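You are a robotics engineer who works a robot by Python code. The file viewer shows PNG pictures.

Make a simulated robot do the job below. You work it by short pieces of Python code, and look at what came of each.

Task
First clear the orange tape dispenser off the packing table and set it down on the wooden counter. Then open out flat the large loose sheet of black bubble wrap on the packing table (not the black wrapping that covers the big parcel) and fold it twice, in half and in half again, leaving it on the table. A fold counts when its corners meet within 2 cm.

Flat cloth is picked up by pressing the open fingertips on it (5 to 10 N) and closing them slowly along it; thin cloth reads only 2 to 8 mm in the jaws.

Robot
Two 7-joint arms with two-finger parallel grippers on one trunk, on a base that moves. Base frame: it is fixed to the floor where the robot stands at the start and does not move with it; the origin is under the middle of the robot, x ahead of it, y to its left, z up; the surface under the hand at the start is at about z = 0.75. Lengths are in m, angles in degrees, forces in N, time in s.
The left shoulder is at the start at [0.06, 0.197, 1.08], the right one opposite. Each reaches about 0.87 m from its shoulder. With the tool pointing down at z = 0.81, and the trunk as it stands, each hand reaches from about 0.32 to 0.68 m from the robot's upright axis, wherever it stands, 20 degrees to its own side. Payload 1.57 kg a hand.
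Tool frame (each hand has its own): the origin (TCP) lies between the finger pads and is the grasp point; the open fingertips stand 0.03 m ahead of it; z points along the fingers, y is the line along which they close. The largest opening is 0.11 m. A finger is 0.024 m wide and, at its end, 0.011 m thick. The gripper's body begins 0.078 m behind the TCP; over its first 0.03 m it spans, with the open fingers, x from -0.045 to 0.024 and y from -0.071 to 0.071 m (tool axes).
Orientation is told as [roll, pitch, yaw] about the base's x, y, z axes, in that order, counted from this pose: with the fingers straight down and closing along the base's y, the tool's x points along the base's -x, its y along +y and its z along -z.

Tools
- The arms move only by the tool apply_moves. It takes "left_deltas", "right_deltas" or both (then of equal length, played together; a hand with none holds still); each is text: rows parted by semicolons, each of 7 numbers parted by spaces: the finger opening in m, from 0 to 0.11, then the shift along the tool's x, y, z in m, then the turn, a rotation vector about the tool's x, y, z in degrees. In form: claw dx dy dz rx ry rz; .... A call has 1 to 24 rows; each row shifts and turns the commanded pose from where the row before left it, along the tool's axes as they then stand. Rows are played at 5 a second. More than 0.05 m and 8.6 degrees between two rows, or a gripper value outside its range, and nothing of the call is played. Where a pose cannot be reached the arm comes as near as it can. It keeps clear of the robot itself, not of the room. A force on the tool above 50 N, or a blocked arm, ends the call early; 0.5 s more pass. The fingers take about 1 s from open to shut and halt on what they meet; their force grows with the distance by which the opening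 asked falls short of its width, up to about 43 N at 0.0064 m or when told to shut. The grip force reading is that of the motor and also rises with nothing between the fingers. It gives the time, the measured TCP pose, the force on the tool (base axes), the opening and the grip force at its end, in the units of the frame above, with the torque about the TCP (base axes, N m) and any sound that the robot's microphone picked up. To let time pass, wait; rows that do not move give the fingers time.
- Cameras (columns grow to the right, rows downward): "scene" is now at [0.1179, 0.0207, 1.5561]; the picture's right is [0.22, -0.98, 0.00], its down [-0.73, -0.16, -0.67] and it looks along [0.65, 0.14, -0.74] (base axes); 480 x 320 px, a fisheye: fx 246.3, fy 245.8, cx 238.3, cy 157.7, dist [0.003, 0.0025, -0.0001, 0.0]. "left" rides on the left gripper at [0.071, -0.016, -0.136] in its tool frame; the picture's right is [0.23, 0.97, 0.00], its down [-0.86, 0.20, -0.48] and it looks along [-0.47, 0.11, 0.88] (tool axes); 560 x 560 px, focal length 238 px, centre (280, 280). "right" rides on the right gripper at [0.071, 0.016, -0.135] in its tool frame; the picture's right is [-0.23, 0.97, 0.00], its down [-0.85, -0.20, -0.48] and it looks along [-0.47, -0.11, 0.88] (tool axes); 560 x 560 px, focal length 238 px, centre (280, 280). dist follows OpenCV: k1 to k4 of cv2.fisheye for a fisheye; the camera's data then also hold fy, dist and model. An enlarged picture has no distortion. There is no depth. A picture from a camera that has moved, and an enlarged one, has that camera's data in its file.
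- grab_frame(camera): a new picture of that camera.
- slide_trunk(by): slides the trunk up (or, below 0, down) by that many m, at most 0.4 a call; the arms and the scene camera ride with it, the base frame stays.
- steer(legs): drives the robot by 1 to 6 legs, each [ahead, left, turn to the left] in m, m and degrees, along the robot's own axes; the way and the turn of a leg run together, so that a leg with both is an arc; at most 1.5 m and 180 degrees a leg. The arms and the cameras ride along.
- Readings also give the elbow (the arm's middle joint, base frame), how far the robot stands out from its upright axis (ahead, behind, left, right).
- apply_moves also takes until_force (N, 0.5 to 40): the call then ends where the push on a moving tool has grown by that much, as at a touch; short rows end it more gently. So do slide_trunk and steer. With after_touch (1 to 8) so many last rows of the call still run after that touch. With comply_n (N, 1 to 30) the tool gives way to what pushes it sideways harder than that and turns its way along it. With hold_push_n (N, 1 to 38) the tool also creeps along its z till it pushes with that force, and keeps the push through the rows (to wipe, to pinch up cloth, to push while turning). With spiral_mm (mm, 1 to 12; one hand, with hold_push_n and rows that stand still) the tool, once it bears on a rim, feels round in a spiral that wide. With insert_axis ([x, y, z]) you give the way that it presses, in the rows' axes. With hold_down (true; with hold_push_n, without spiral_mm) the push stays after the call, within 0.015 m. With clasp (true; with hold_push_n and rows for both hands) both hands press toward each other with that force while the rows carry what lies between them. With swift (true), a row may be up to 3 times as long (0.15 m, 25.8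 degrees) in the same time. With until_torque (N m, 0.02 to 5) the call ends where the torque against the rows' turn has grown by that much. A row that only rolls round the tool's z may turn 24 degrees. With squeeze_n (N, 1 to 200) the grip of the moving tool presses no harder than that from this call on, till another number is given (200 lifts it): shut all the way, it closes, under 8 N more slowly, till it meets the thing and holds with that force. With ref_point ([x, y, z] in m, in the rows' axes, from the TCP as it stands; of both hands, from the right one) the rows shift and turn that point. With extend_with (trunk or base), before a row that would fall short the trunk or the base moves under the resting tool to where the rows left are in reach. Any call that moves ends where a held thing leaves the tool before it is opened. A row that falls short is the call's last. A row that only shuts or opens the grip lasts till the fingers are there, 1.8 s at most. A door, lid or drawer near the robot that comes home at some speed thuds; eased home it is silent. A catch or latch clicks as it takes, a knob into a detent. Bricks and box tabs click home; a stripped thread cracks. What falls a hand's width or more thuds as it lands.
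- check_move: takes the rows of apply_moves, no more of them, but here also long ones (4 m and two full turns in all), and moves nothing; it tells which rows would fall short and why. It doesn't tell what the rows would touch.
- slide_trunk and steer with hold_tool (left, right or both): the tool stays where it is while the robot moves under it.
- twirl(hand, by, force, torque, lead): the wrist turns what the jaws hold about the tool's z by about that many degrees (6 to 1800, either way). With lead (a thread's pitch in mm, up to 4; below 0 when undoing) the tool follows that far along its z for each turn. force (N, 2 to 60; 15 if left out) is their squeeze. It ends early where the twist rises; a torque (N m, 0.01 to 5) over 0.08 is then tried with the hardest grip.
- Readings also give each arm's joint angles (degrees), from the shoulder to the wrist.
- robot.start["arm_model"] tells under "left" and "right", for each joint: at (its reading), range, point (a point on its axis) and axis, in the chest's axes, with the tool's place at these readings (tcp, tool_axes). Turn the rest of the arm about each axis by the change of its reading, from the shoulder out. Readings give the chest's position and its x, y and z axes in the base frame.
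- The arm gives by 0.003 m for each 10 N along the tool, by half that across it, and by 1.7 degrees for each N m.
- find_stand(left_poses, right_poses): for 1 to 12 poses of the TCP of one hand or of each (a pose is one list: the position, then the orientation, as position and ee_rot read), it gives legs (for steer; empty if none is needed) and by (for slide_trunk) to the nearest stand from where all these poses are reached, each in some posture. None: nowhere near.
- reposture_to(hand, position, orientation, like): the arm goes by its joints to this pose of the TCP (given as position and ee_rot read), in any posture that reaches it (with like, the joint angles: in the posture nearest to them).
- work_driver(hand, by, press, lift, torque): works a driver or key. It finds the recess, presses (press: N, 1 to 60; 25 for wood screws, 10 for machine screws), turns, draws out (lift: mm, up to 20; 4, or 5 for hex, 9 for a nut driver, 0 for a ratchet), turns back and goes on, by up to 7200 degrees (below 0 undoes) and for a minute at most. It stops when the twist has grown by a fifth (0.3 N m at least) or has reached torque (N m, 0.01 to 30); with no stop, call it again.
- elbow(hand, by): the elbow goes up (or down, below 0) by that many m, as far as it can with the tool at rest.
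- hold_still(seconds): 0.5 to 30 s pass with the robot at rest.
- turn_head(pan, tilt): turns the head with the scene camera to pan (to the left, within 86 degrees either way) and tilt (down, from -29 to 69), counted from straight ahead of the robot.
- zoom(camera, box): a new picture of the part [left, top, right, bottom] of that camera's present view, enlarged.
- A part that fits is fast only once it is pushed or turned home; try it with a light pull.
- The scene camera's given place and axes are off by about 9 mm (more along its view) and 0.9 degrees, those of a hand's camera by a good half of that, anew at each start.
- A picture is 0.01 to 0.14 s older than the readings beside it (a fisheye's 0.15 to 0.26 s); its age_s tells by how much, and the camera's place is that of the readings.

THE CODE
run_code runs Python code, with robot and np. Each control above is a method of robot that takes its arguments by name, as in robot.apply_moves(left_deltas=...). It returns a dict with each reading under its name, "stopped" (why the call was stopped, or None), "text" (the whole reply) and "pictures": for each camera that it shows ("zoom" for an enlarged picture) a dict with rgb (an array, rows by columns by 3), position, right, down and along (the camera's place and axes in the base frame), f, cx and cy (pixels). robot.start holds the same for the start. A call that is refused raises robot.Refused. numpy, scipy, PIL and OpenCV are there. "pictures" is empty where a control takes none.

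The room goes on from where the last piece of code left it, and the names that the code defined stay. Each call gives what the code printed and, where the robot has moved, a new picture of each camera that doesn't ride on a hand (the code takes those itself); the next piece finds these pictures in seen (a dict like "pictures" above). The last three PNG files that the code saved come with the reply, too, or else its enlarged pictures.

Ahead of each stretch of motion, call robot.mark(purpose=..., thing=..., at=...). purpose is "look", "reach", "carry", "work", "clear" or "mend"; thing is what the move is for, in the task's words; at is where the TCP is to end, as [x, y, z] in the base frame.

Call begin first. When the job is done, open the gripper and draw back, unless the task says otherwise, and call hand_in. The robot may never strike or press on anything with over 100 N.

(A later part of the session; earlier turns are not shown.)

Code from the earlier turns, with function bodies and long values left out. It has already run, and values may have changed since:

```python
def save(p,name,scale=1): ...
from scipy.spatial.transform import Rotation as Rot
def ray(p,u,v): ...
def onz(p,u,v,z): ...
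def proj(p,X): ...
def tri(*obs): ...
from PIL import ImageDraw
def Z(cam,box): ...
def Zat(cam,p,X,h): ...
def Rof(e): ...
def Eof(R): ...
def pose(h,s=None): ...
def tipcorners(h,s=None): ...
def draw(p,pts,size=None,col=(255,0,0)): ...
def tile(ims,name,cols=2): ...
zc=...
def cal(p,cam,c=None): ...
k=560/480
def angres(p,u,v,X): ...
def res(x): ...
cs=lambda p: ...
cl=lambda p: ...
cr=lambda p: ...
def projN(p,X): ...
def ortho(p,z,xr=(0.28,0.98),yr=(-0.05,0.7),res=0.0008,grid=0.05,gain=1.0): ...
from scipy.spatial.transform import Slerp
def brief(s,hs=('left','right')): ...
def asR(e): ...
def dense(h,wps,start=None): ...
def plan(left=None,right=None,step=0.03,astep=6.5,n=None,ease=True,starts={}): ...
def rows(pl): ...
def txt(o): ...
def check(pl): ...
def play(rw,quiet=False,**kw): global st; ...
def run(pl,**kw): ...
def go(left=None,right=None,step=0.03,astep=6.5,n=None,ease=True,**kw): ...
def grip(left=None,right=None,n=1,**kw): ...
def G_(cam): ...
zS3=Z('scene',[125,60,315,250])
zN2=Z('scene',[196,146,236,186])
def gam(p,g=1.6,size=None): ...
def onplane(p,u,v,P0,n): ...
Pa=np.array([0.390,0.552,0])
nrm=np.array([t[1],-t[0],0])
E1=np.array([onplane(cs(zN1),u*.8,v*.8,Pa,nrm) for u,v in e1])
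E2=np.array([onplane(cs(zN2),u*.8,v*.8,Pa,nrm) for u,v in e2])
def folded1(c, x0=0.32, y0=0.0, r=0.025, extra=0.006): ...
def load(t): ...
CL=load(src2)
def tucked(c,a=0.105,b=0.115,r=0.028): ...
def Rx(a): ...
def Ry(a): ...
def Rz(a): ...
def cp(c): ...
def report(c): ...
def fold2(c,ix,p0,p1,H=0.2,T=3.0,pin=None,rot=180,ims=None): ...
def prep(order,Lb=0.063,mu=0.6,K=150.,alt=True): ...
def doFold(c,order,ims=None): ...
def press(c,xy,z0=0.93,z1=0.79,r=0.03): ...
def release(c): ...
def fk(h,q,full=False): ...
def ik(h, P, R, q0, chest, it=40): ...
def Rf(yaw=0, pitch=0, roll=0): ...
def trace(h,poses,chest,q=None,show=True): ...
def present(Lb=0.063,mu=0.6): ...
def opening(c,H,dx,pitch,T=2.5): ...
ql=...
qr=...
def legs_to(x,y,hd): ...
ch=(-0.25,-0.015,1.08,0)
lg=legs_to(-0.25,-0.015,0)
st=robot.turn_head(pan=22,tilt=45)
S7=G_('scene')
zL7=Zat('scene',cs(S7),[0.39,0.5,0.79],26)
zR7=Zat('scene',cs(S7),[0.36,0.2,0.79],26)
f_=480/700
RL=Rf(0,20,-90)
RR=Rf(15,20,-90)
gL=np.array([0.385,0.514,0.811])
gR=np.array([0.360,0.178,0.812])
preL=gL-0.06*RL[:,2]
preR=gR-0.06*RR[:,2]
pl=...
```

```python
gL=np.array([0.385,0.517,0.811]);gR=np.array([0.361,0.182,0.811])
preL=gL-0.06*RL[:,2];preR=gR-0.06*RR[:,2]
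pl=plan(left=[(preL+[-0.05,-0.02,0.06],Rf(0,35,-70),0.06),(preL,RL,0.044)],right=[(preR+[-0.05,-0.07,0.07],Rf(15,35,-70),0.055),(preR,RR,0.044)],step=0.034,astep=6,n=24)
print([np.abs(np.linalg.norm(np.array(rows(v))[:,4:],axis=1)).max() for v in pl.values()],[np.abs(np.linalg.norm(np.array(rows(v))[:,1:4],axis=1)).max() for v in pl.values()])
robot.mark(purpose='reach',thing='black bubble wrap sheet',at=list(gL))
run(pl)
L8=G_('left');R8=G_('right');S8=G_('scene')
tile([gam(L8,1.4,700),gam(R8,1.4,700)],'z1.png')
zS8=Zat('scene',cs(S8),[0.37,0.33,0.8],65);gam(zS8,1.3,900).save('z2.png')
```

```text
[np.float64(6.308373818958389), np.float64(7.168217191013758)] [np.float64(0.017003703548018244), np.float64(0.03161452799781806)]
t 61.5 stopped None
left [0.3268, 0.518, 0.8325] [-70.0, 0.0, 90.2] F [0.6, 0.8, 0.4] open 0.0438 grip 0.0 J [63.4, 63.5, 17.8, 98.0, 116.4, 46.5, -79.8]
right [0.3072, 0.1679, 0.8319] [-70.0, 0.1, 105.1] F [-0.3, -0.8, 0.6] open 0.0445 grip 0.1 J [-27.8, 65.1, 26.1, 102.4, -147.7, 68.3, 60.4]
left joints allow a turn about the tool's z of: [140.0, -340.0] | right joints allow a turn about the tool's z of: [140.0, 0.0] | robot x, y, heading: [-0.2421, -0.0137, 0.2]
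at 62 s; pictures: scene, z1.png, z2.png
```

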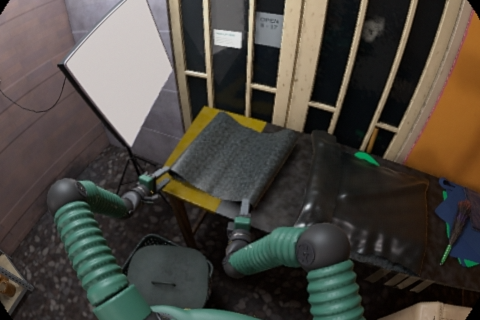

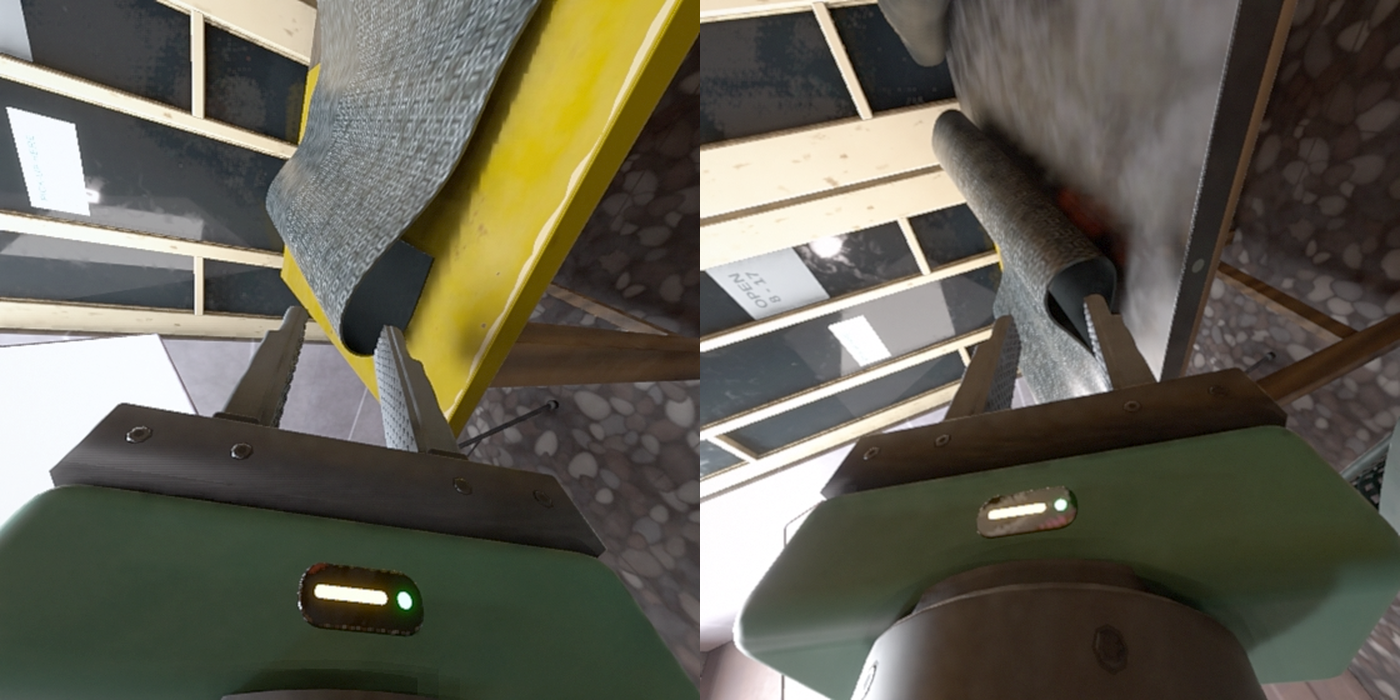

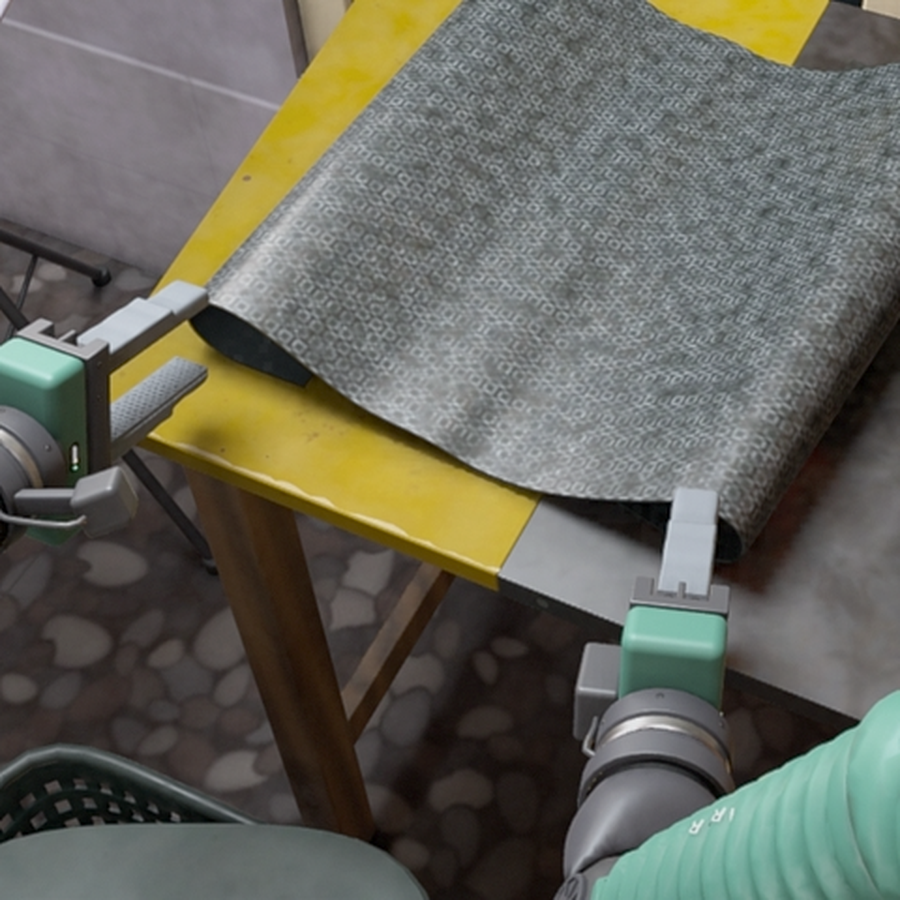

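```python
zl=Z('left',[220,160,380,320]);zr=Z('right',[220,170,380,330])
sh=np.array([0.002,0.005,0])
def fingerpts(h,p,R,op):
    return [p+R@np.array([sx*0.012,sy*(op/2+o*0.011),0.03]) for sx in(-1,1) for sy in (-1,1) for o in (0,1)]
a=draw(cl(zl),list(E1+sh),700);b=draw(cr(zr),list(E2+sh),700)
for im,p,P in ((a,cl(zl),fingerpts('left',gL,RL,0.044)),(b,cr(zr),fingerpts('right',gR,RR,0.044))):
    d=ImageDraw.Draw(im)
    for X in P:
        u,v=proj(p,X)*700/560;d.ellipse([u-2,v-2,u+2,v+2],fill=(0,255,0))
tile([a,b],'z1.png')
```

```text
at 62 s; pictures: z1.png
```

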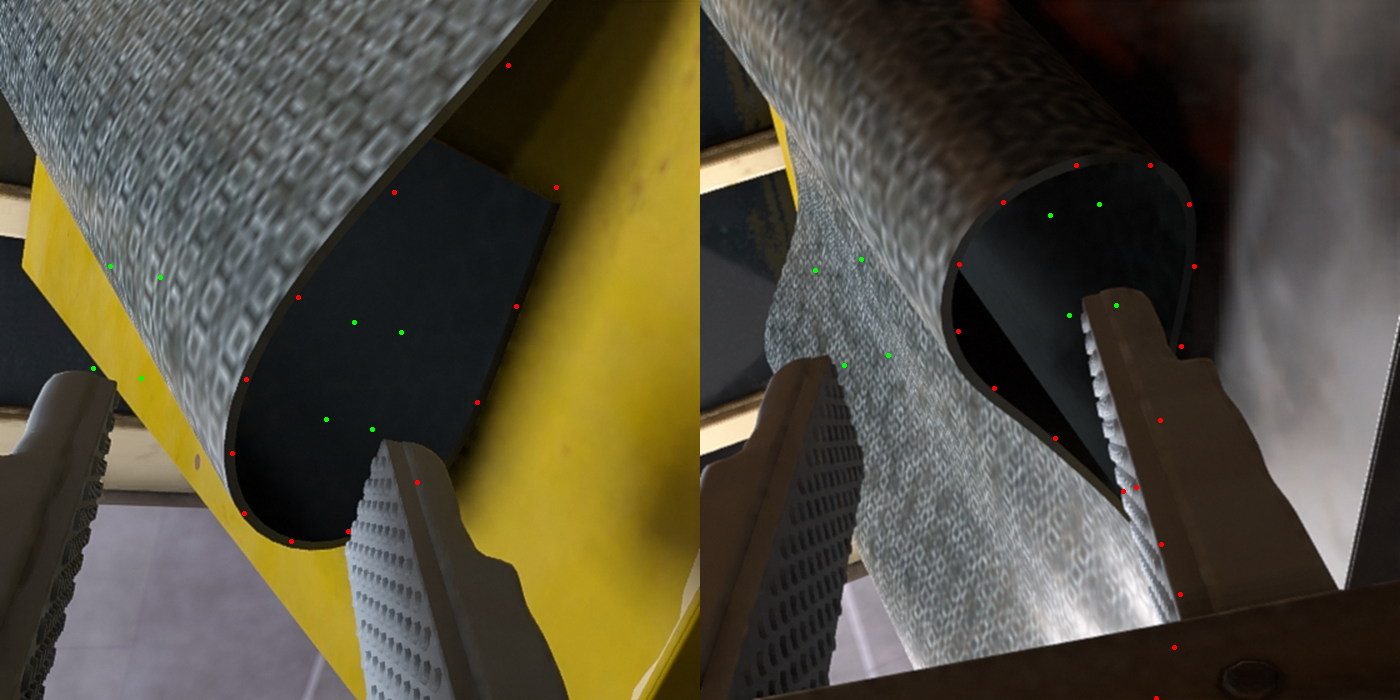

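```python
gL=np.array([0.392,0.517,0.813]);gR=np.array([0.368,0.182,0.813])
robot.mark(purpose='reach',thing='black bubble wrap sheet',at=list(gL))
go(left=[(gL,RL)],right=[(gR,RR)],step=0.016)
grip(left=0,right=0,squeeze_n=15)
zl=Z('left',[200,160,400,360]);zr=Z('right',[200,160,400,360])
tile([gam(zl,1.4,600),gam(zr,1.4,600)],'z1.png')
```

```text
t 63.2 stopped None
left [0.3931, 0.5158, 0.8137] [-69.9, 0.1, 90.1] F [-0.1, -0.5, -0.2] open 0.0438 grip 0.0 J [56.6, 70.9, 19.1, 83.9, 117.0, 40.8, -75.7]
right [0.3693, 0.1819, 0.8133] [-70.0, 0.1, 105.1] F [0.1, 0.1, -0.6] open 0.0445 grip 0.1 J [-27.5, 71.2, 23.7, 87.4, -149.1, 59.0, 56.9]
left joints allow a turn about the tool's z of: [140.0, -340.0] | right joints allow a turn about the tool's z of: [140.0, 0.0] | robot x, y, heading: [-0.2421, -0.0137, 0.2]
t 66.1 stopped None
left [0.3936, 0.5161, 0.814] [-69.9, 0.2, 89.7] F [-0.7, -0.4, -0.3] open 0.0039 grip 32.3 J [56.6, 71.0, 19.0, 83.4, 116.1, 40.8, -74.9]
right [0.3688, 0.1815, 0.8123] [-69.9, 0.1, 105.1] F [-1.4, -0.6, 0.2] open 0.0042 grip 16.3 J [-27.6, 71.3, 23.6, 87.2, -149.2, 58.9, 56.9]
left joints allow a turn about the tool's z of: [140.0, -340.0] | right joints allow a turn about the tool's z of: [140.0, 0.0] | robot x, y, heading: [-0.2421, -0.0137, 0.2]
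at 66 s; pictures: scene, z1.png
```

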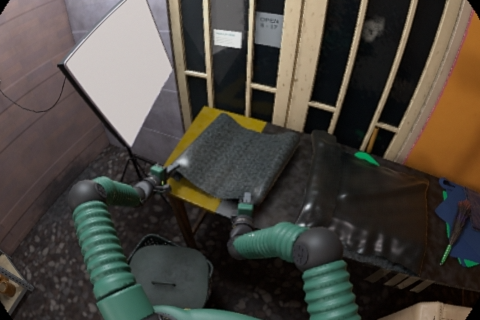

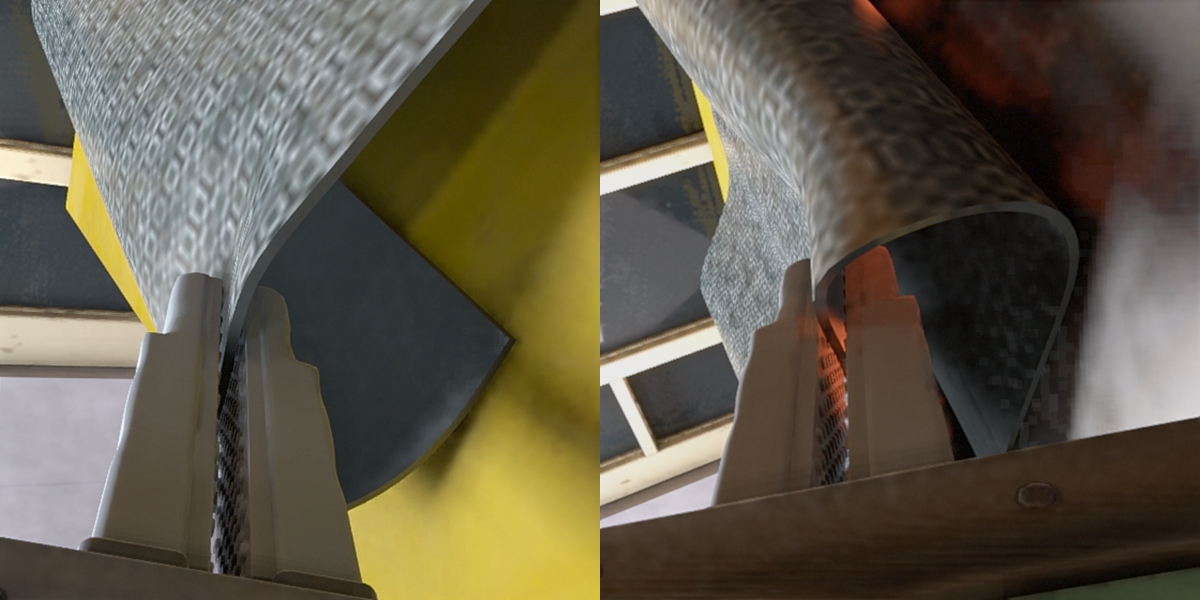

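```python
pl=plan(left=[([0.41,0.52,0.95],Rf(0,30,-90)),([0.47,0.52,1.235],Rf(0,40,-90))],right=[([0.40,0.157,0.95],Rf(15,30,-90)),([0.465,0.152,1.235],Rf(15,40,-90))],step=0.025)
c_=check(pl)
if 'every row is in reach' in c_['text']:
    robot.mark(purpose='work',thing='black bubble wrap sheet',at=[0.47,0.52,1.235])
    run(pl,squeeze_n=15)
    S9=G_('scene');zS9=Zat('scene',cs(S9),[0.5,0.33,1.0],100);gam(zS9,1.3,900).save('z2.png')
    L9=G_('left');R9=G_('right');tile([gam(L9,1.4,600),gam(R9,1.4,600)],'z1.png')
```

```text
21 rows: left hand would fall short: row 19, 20, 21 (row 19: the arm is stretched; short by 0.009 m and 0.0 degrees; the last pose is in reach with the trunk moved by 0.1 m; with extend_with the robot looks for a place from which the rows are in reach)
right hand would fall short: row 20, 21 (row 20: the arm is stretched; short by 0.01 m and 0.0 degrees; the last pose is in reach with the trunk moved by 0.05 m; with extend_with the robot looks for a place from which the rows are in reach)
at 66 s; pictures: scene
```

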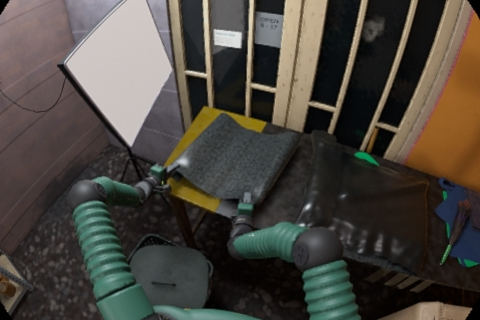

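```python
pl=plan(left=[([0.41,0.52,0.95],Rf(0,25,-90)),([0.45,0.52,1.235],Rf(0,28,-90))],right=[([0.40,0.157,0.95],Rf(15,25,-90)),([0.445,0.152,1.235],Rf(15,28,-90))],step=0.025)
c_=check(pl)
if 'every row is in reach' in c_['text']:
    robot.mark(purpose='work',thing='black bubble wrap sheet',at=[0.45,0.52,1.235])
    run(pl,squeeze_n=15)
    S9=G_('scene');zS9=Zat('scene',cs(S9),[0.5,0.33,1.0],100);gam(zS9,1.3,900).save('z2.png')
    L9=G_('left');R9=G_('right');tile([gam(L9,1.4,600),gam(R9,1.4,600)],'z1.png')
```

```text
21 rows: every row is in reach
t 70.8 stopped None
left [0.4497, 0.5162, 1.2357] [-62.3, -0.2, 89.8] F [-0.5, -3.7, 0.5] open 0.004 grip 14.4 J [37.0, 38.3, -2.3, 49.1, 50.0, 48.3, 32.1]
right [0.4442, 0.1523, 1.2357] [-62.1, -0.4, 104.9] F [0.4, 3.9, 0.4] open 0.0042 grip 16.9 J [-16.2, 38.2, 39.3, 56.1, -67.3, 43.7, -37.4]
left joints allow a turn about the tool's z of: [230.0, -140.0] | right joints allow a turn about the tool's z of: [190.0, -130.0] | robot x, y, heading: [-0.2421, -0.0137, 0.2]
at 71 s; pictures: scene, z2.png, z1.png
```

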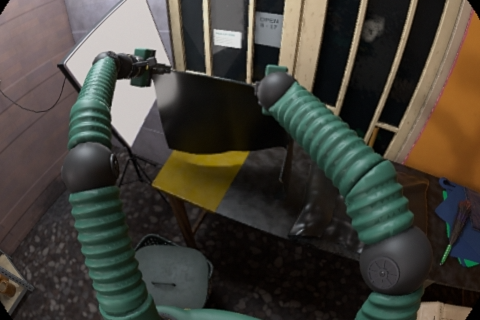

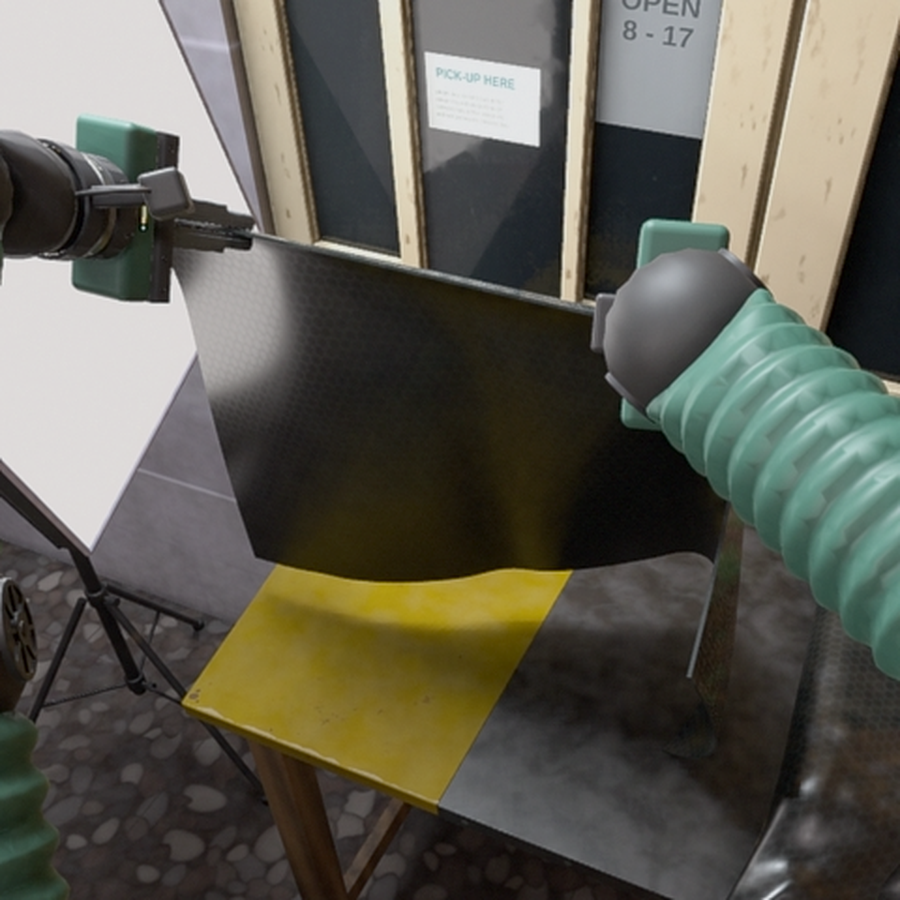

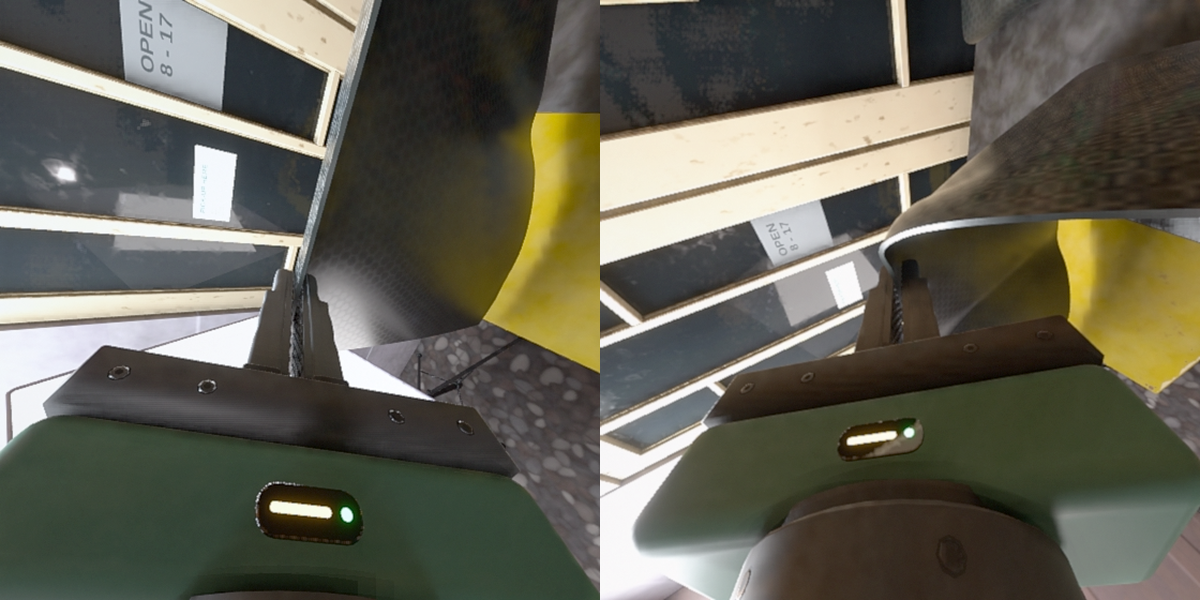

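```python
zr=Z('right',[240,0,560,320]);zl=Z('left',[240,0,560,320])
zs=Zat('scene',cs(S9),[0.42,0.1,0.95],55)
tile([gam(zr,1.8,600),gam(zl,1.8,600),gam(zs,1.8,600),gam(R9,1.8,600)],'z1.png')
for z_ in (0.753,0.78,0.8,0.85,0.9): print(z_,onz(cs(zS9),690*480/900,678*480/900,z_),onz(cs(zS9),255*480/900,556*480/900,z_))
print(tri((cs(zS9),255*480/900,556*480/900),(cl(L9),484*560/600,320*560/600)))
```

```text
0.753 [0.5595 0.0997 0.753 ] [0.541  0.6528 0.753 ]
0.78 [0.5366 0.0974 0.78  ] [0.5188 0.632  0.78  ]
0.8 [0.5197 0.0957 0.8   ] [0.5023 0.6166 0.8   ]
0.85 [0.4774 0.0914 0.85  ] [0.4612 0.5782 0.85  ]
0.9 [0.4351 0.0871 0.9   ] [0.42   0.5397 0.9   ]
(array([0.4934, 0.6045, 0.813 ]), [0.0028, 0.0028])
at 71 s; pictures: z1.png
```

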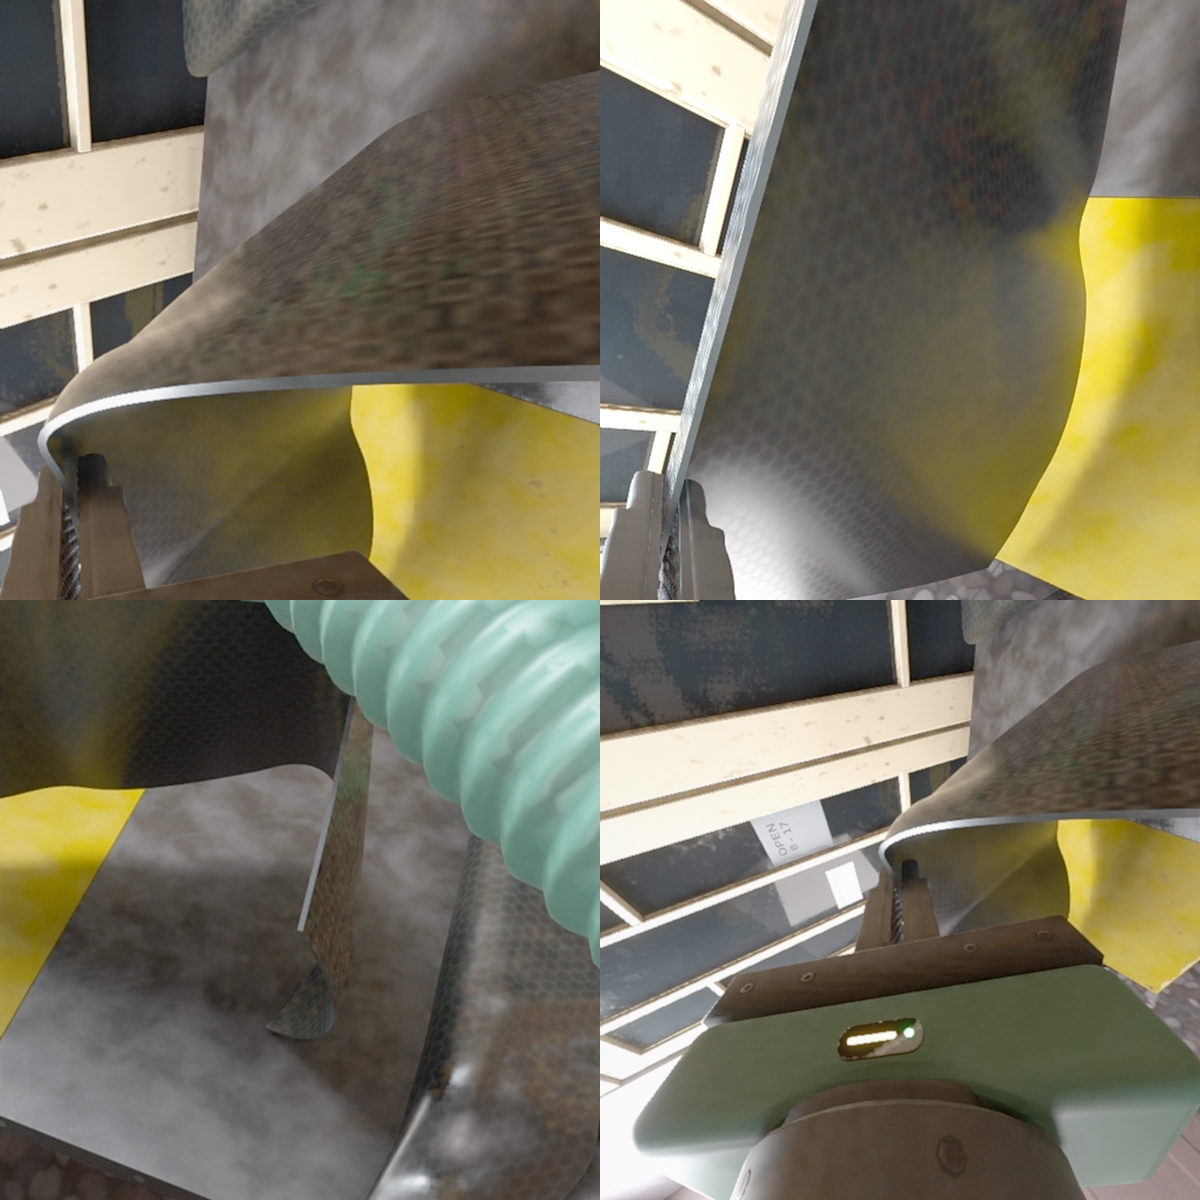

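```python
robot.mark(purpose='work',thing='black bubble wrap sheet',at=[0.45,0.516,1.335])
st=robot.slide_trunk(by=0.10);brief(st)
S10=G_('scene');zS10=Zat('scene',cs(S10),[0.5,0.3,1.08],100);gam(zS10,1.5,900).save('z2.png')
L10=G_('left');R10=G_('right');tile([gam(L10,1.6,600),gam(R10,1.6,600)],'z1.png')
```

```text
t 73.0 stopped None
left [0.4491, 0.5176, 1.3342] [-62.3, -0.2, 89.8] F [-0.2, -3.8, -0.5] open 0.004 grip 14.2 J [36.7, 38.3, -3.0, 49.3, 50.6, 48.3, 31.7]
right [0.4443, 0.1534, 1.3357] [-62.1, -0.4, 104.9] F [0.2, 4.7, -0.2] open 0.0042 grip 16.5 J [-15.7, 38.6, 40.4, 56.0, -68.4, 44.1, -37.2]
robot x, y, heading: [-0.2421, -0.0137, 0.2]
at 74 s; pictures: scene, z2.png, z1.png
```

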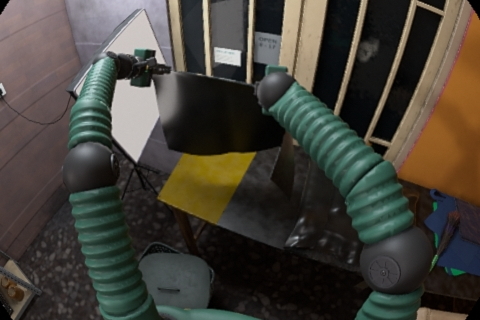

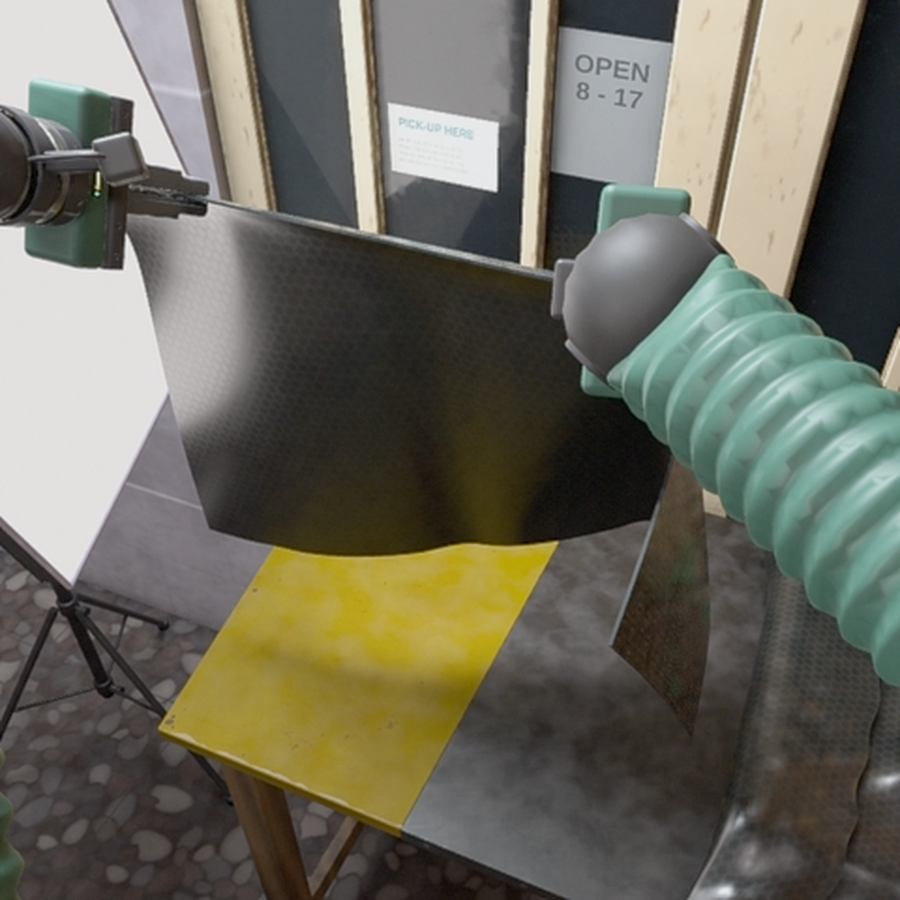

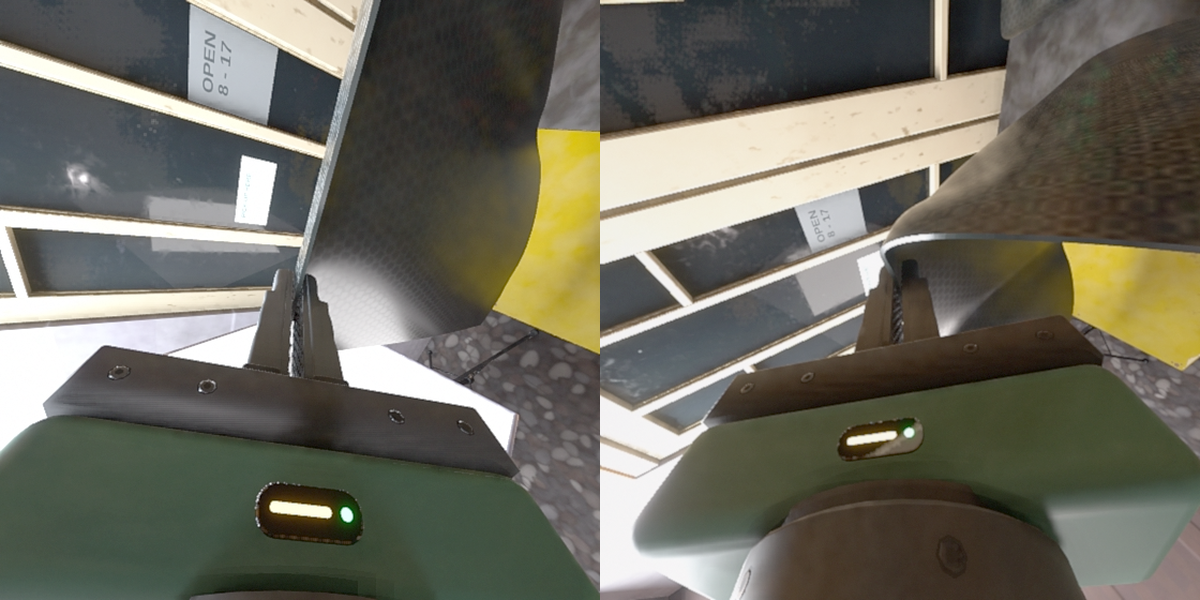

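```python
q_=480/900
oB,dB=ray(cs(zS10),612*q_,645*q_);oC,dC=ray(cs(zS10),693*q_,735*q_);g=np.array(st['right_position'])
for t_ in np.arange(0.62,1.12,0.04):
    B=oB+dB*t_;C=oC+dC*t_;print(round(t_,2),B,'%.3f'%np.linalg.norm(B-g),proj(cr(R10),B).round(0),'| C',C,'%.3f'%np.linalg.norm(C-g),proj(cr(R10),C).round(0))
print('D',tri((cs(zS10),210*q_,528*q_),(cl(L10),492*560/600,313*560/600)))
zr=Z('right',[280,80,560,360]);gam(zr,2,800).save('z1.png')
zs=Z('scene',[245,115,335,215]);gam(zs,2,900).save('z2.png')
```

```text
0.62 [0.2699 0.0958 1.1877] 0.236 [1244.  226.] | C [0.2415 0.0314 1.1612] 0.294 [-21388.   5255.]
0.66 [0.2953 0.1    1.1571] 0.239 [935. 178.] | C [0.2651 0.0315 1.1289] 0.300 [2869. -540.]
0.7 [0.3208 0.1042 1.1266] 0.248 [790. 155.] | C [0.2887 0.0315 1.0966] 0.310 [1583. -232.]
0.74 [0.3462 0.1084 1.096 ] 0.263 [707. 142.] | C [0.3122 0.0315 1.0643] 0.325 [1185. -137.]
0.78 [0.3716 0.1126 1.0654] 0.283 [652. 134.] | C [0.3358 0.0316 1.032 ] 0.345 [990. -91.]
0.82 [0.3971 0.1168 1.0348] 0.307 [614. 128.] | C [0.3594 0.0316 0.9997] 0.367 [876. -63.]
0.86 [0.4225 0.121  1.0042] 0.334 [586. 124.] | C [0.383  0.0317 0.9674] 0.393 [800. -45.]
0.9 [0.4479 0.1251 0.9736] 0.363 [564. 120.] | C [0.4066 0.0317 0.9351] 0.420 [746. -32.]
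0.94 [0.4733 0.1293 0.943 ] 0.394 [546. 118.] | C [0.4302 0.0318 0.9028] 0.450 [705. -23.]
0.98 [0.4988 0.1335 0.9124] 0.427 [532. 115.] | C [0.4538 0.0318 0.8705] 0.481 [674. -15.]
1.02 [0.5242 0.1377 0.8818] 0.461 [521. 114.] | C [0.4774 0.0319 0.8382] 0.513 [649.  -9.]
1.06 [0.5496 0.1419 0.8513] 0.496 [511. 112.] | C [0.501  0.0319 0.8059] 0.546 [629.  -4.]
1.1 [0.5751 0.1461 0.8207] 0.531 [502. 111.] | C [0.5246 0.032  0.7736] 0.581 [612.  -0.]
D (array([0.4838, 0.5897, 0.9246]), [0.0084, 0.0084])
at 74 s; pictures: z1.png, z2.png
```

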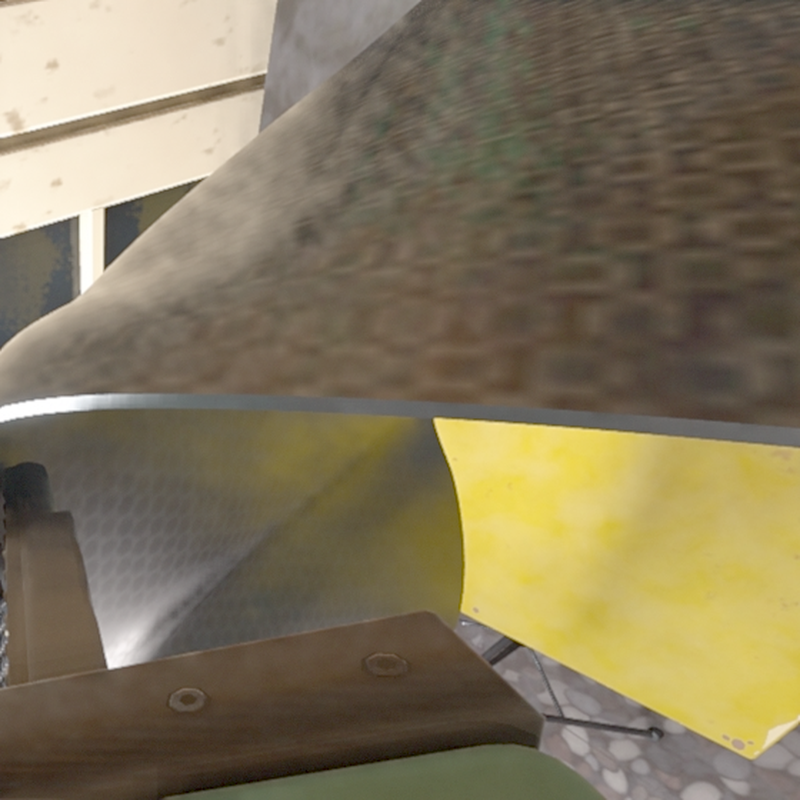

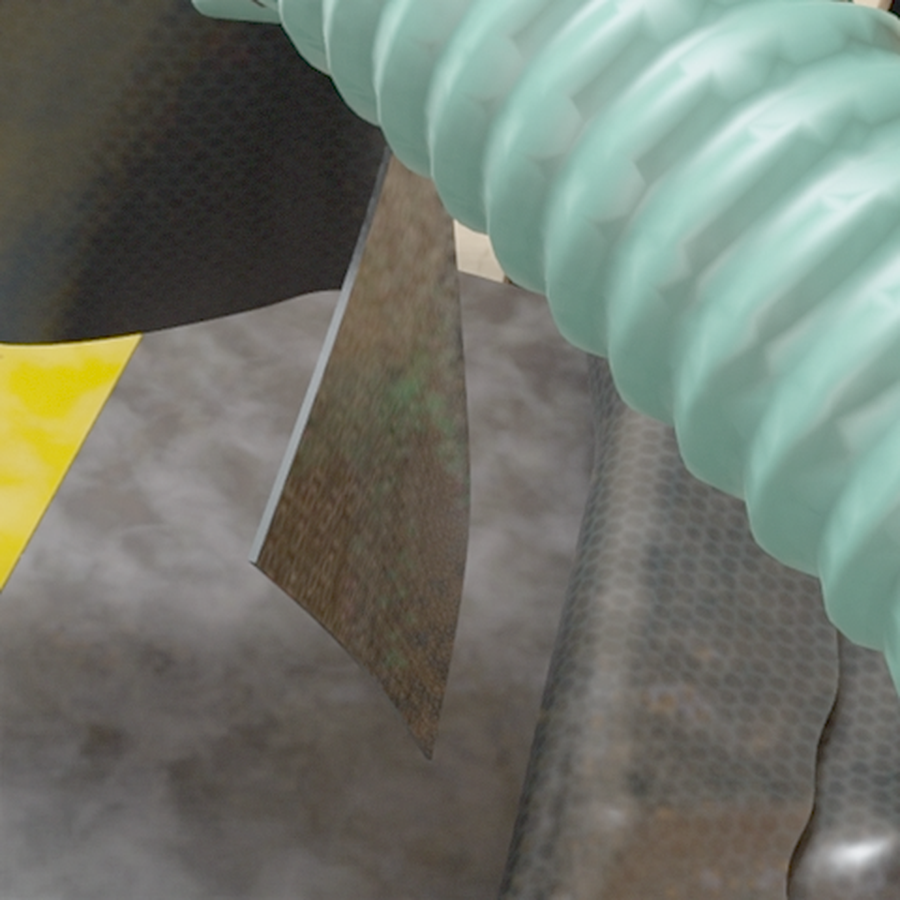

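```python
def clampgrab(c,name,js,p,R,sign=1):
    # two rows of the near edge lie flat between the pads; R is the tool's frame (roll -90: tool x = sheet's -v)
    ix=[c.I[i,j] for i in (0,1) for j in js];vm=c.UV[ix,1].mean()
    loc=np.array([[-(c.UV[i,1]-vm)*sign,0,c.UV[i,0]-0.005] for i in ix]);c.grab(name,ix,p,R,flat=loc)
def seg(p0,R0,p1,R1):
    sl=Slerp([0,1],Rot.from_matrix([R0,R1]));p0=np.array(p0,float);p1=np.array(p1,float)
    return lambda t:(p0+(p1-p0)*t,sl(min(t,1)).as_matrix())
class Hands:
    def __init__(s,c,**k): s.c=c;s.P=dict(k)
    def to(s,T,**k):
        s.c.run(T,**{h:seg(*s.P[h],*v) for h,v in k.items()});s.P.update(k);return s
    def cp(s): return Hands(cp(s.c),**s.P)
c=CL.Cloth(Lb=0.063,L=0.78,nv=26,mu=0.7,mus=0.7);tucked(c,0.105,0.225);c.run(1.2)
pL=(c.X[c.I[0,21]]+c.X[c.I[0,20]])/2;pR=(c.X[c.I[0,8]]+c.X[c.I[0,9]])/2;print(pL,pR)
clampgrab(c,'L',(20,21),pL,RL);clampgrab(c,'R',(8,9),pR,RR)
H=Hands(c,L=(pL,RL),R=(pR,RR));H.to(0.3,L=(pL,RL),R=(pR,RR))
H.to(2.0,L=([0.45,0.515,1.335],Rf(0,28,-90)),R=([0.445,0.155,1.335],Rf(15,28,-90)));c.run(1.0)
print(c.corners());Hh=H.cp()
V=lambda c,az=20,el=30:c.view(az,el,300,c=(0.5,0.33,1.0),sc=0.95)
ims=[V(c),V(c,0,89)]
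for nm,(yl,pl_,rl),(yr,pr_,rr) in [('pitch70',(0,60,-90),(15,70,-90)),('pitch60roll',(0,45,-90),(15,60,-140)),('pitch85 roll',(0,45,-90),(15,85,-125)),('pitch40 roll',(0,28,-90),(15,40,-170)),('pitch 100',(0,60,-90),(15,100,-100))]:
    H=Hh.cp();H.to(1.0,L=([0.45,0.515,1.335],Rf(yl,pl_,rl)),R=([0.445,0.158,1.335],Rf(yr,pr_,rr)));H.c.run(1.0);print(nm,H.c.corners().round(2).tolist());ims+=[V(H.c),V(H.c,0,89)]
tile(ims,'z1.png',4)
```

```text
[0.3708 0.5042 0.8063] [0.3739 0.1663 0.7708]
[[0.4097 0.3754 1.3376]
 [0.4472 0.6789 1.346 ]
 [0.5267 0.3583 0.8998]
 [0.4852 0.6812 0.8981]]
pitch70 [[0.39, 0.36, 1.33], [0.45, 0.68, 1.34], [0.51, 0.37, 0.89], [0.47, 0.68, 0.89]]
pitch60roll [[0.32, 0.33, 1.29], [0.45, 0.68, 1.34], [0.53, 0.37, 0.9], [0.48, 0.68, 0.89]]
pitch85 roll [[0.41, 0.37, 1.34], [0.45, 0.68, 1.34], [0.5, 0.36, 0.89], [0.49, 0.68, 0.89]]
pitch40 roll [[0.3, 0.24, 1.19], [0.45, 0.68, 1.34], [0.57, 0.36, 0.91], [0.49, 0.68, 0.9]]
pitch 100 [[0.44, 0.37, 1.34], [0.45, 0.68, 1.34], [0.47, 0.35, 0.89], [0.47, 0.68, 0.89]]
at 74 s; pictures: z1.png
```

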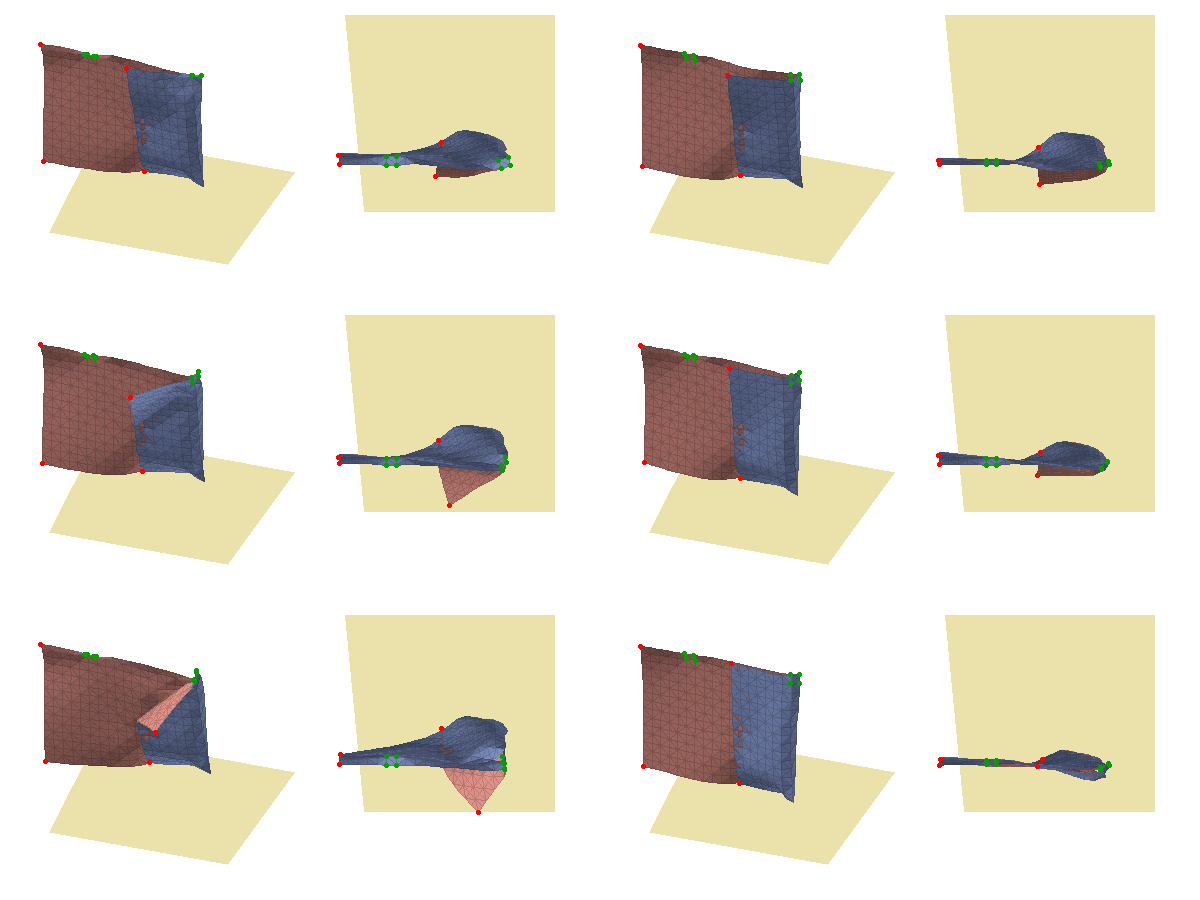

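```python
def hanging(Lb=0.063,mu=0.7,K=150.):
    c=CL.Cloth(Lb=Lb,L=0.78,nv=26,mu=mu,mus=mu,K=K);v=c.UV[:,1];u=c.UV[:,0]
    s=np.linspace(0,0.78,781);th=np.radians(100)*np.clip((0.24-s)/0.06,0,1)
    yy=np.cumsum(np.cos(th))*.001;xx=np.cumsum(np.sin(th))*.001;yy+=0.155-yy[255];xx+=0.47-xx[-1]
    c.X=np.c_[np.interp(v,s,xx),np.interp(v,s,yy),1.335-u]
    pL=np.array([0.47,0.515,1.33]);pR=np.array([0.47,0.155,1.33]);R9_=Rf(0,90,-90)
    clampgrab(c,'L',(20,21),pL,R9_);clampgrab(c,'R',(8,9),pR,R9_)
    H=Hands(c,L=(pL,R9_),R=(pR,R9_));H.to(0.3,L=([0.45,0.515,1.335],Rf(0,28,-90)),R=([0.445,0.152,1.335],Rf(15,28,-90)));c.run(1.5);return H
Hh=hanging();c=Hh.c;print(c.corners())
ims=[V(c),V(c,0,89)]
for nm,(yl,pl_,rl),(yr,pr_,rr) in [('pitch70',(0,60,-90),(15,70,-90)),('pitch60roll',(0,45,-90),(15,60,-140)),('pitch85 roll',(0,45,-90),(15,85,-125)),('pitch40 roll',(0,28,-90),(15,40,-170)),('pitch 100',(0,60,-90),(15,100,-100))]:
    H=Hh.cp();H.to(1.0,L=([0.45,0.515,1.335],Rf(yl,pl_,rl)),R=([0.445,0.158,1.335],Rf(yr,pr_,rr)));H.c.run(1.0);print(nm,H.c.corners().round(2).tolist());ims+=[V(H.c),V(H.c,0,89)]
tile(ims,'z1.png',4)
```

```text
[[ 0.3168 -0.0139  1.2835]
 [ 0.4446  0.6794  1.3403]
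 [ 0.4882 -0.0066  0.8621]
 [ 0.5074  0.6762  0.8978]]
pitch70 [[0.24, 0.09, 1.24], [0.45, 0.68, 1.34], [0.44, 0.02, 0.84], [0.49, 0.68, 0.89]]
pitch60roll [[0.27, 0.07, 1.25], [0.45, 0.68, 1.34], [0.49, 0.02, 0.85], [0.5, 0.68, 0.89]]
pitch85 roll [[0.29, 0.01, 1.27], [0.45, 0.68, 1.34], [0.47, -0.04, 0.86], [0.51, 0.68, 0.89]]
pitch40 roll [[0.29, 0.07, 1.27], [0.45, 0.68, 1.35], [0.5, 0.05, 0.86], [0.47, 0.68, 0.9]]
pitch 100 [[0.28, -0.0, 1.28], [0.44, 0.68, 1.34], [0.44, -0.04, 0.86], [0.49, 0.68, 0.89]]
at 74 s; pictures: z1.png
```

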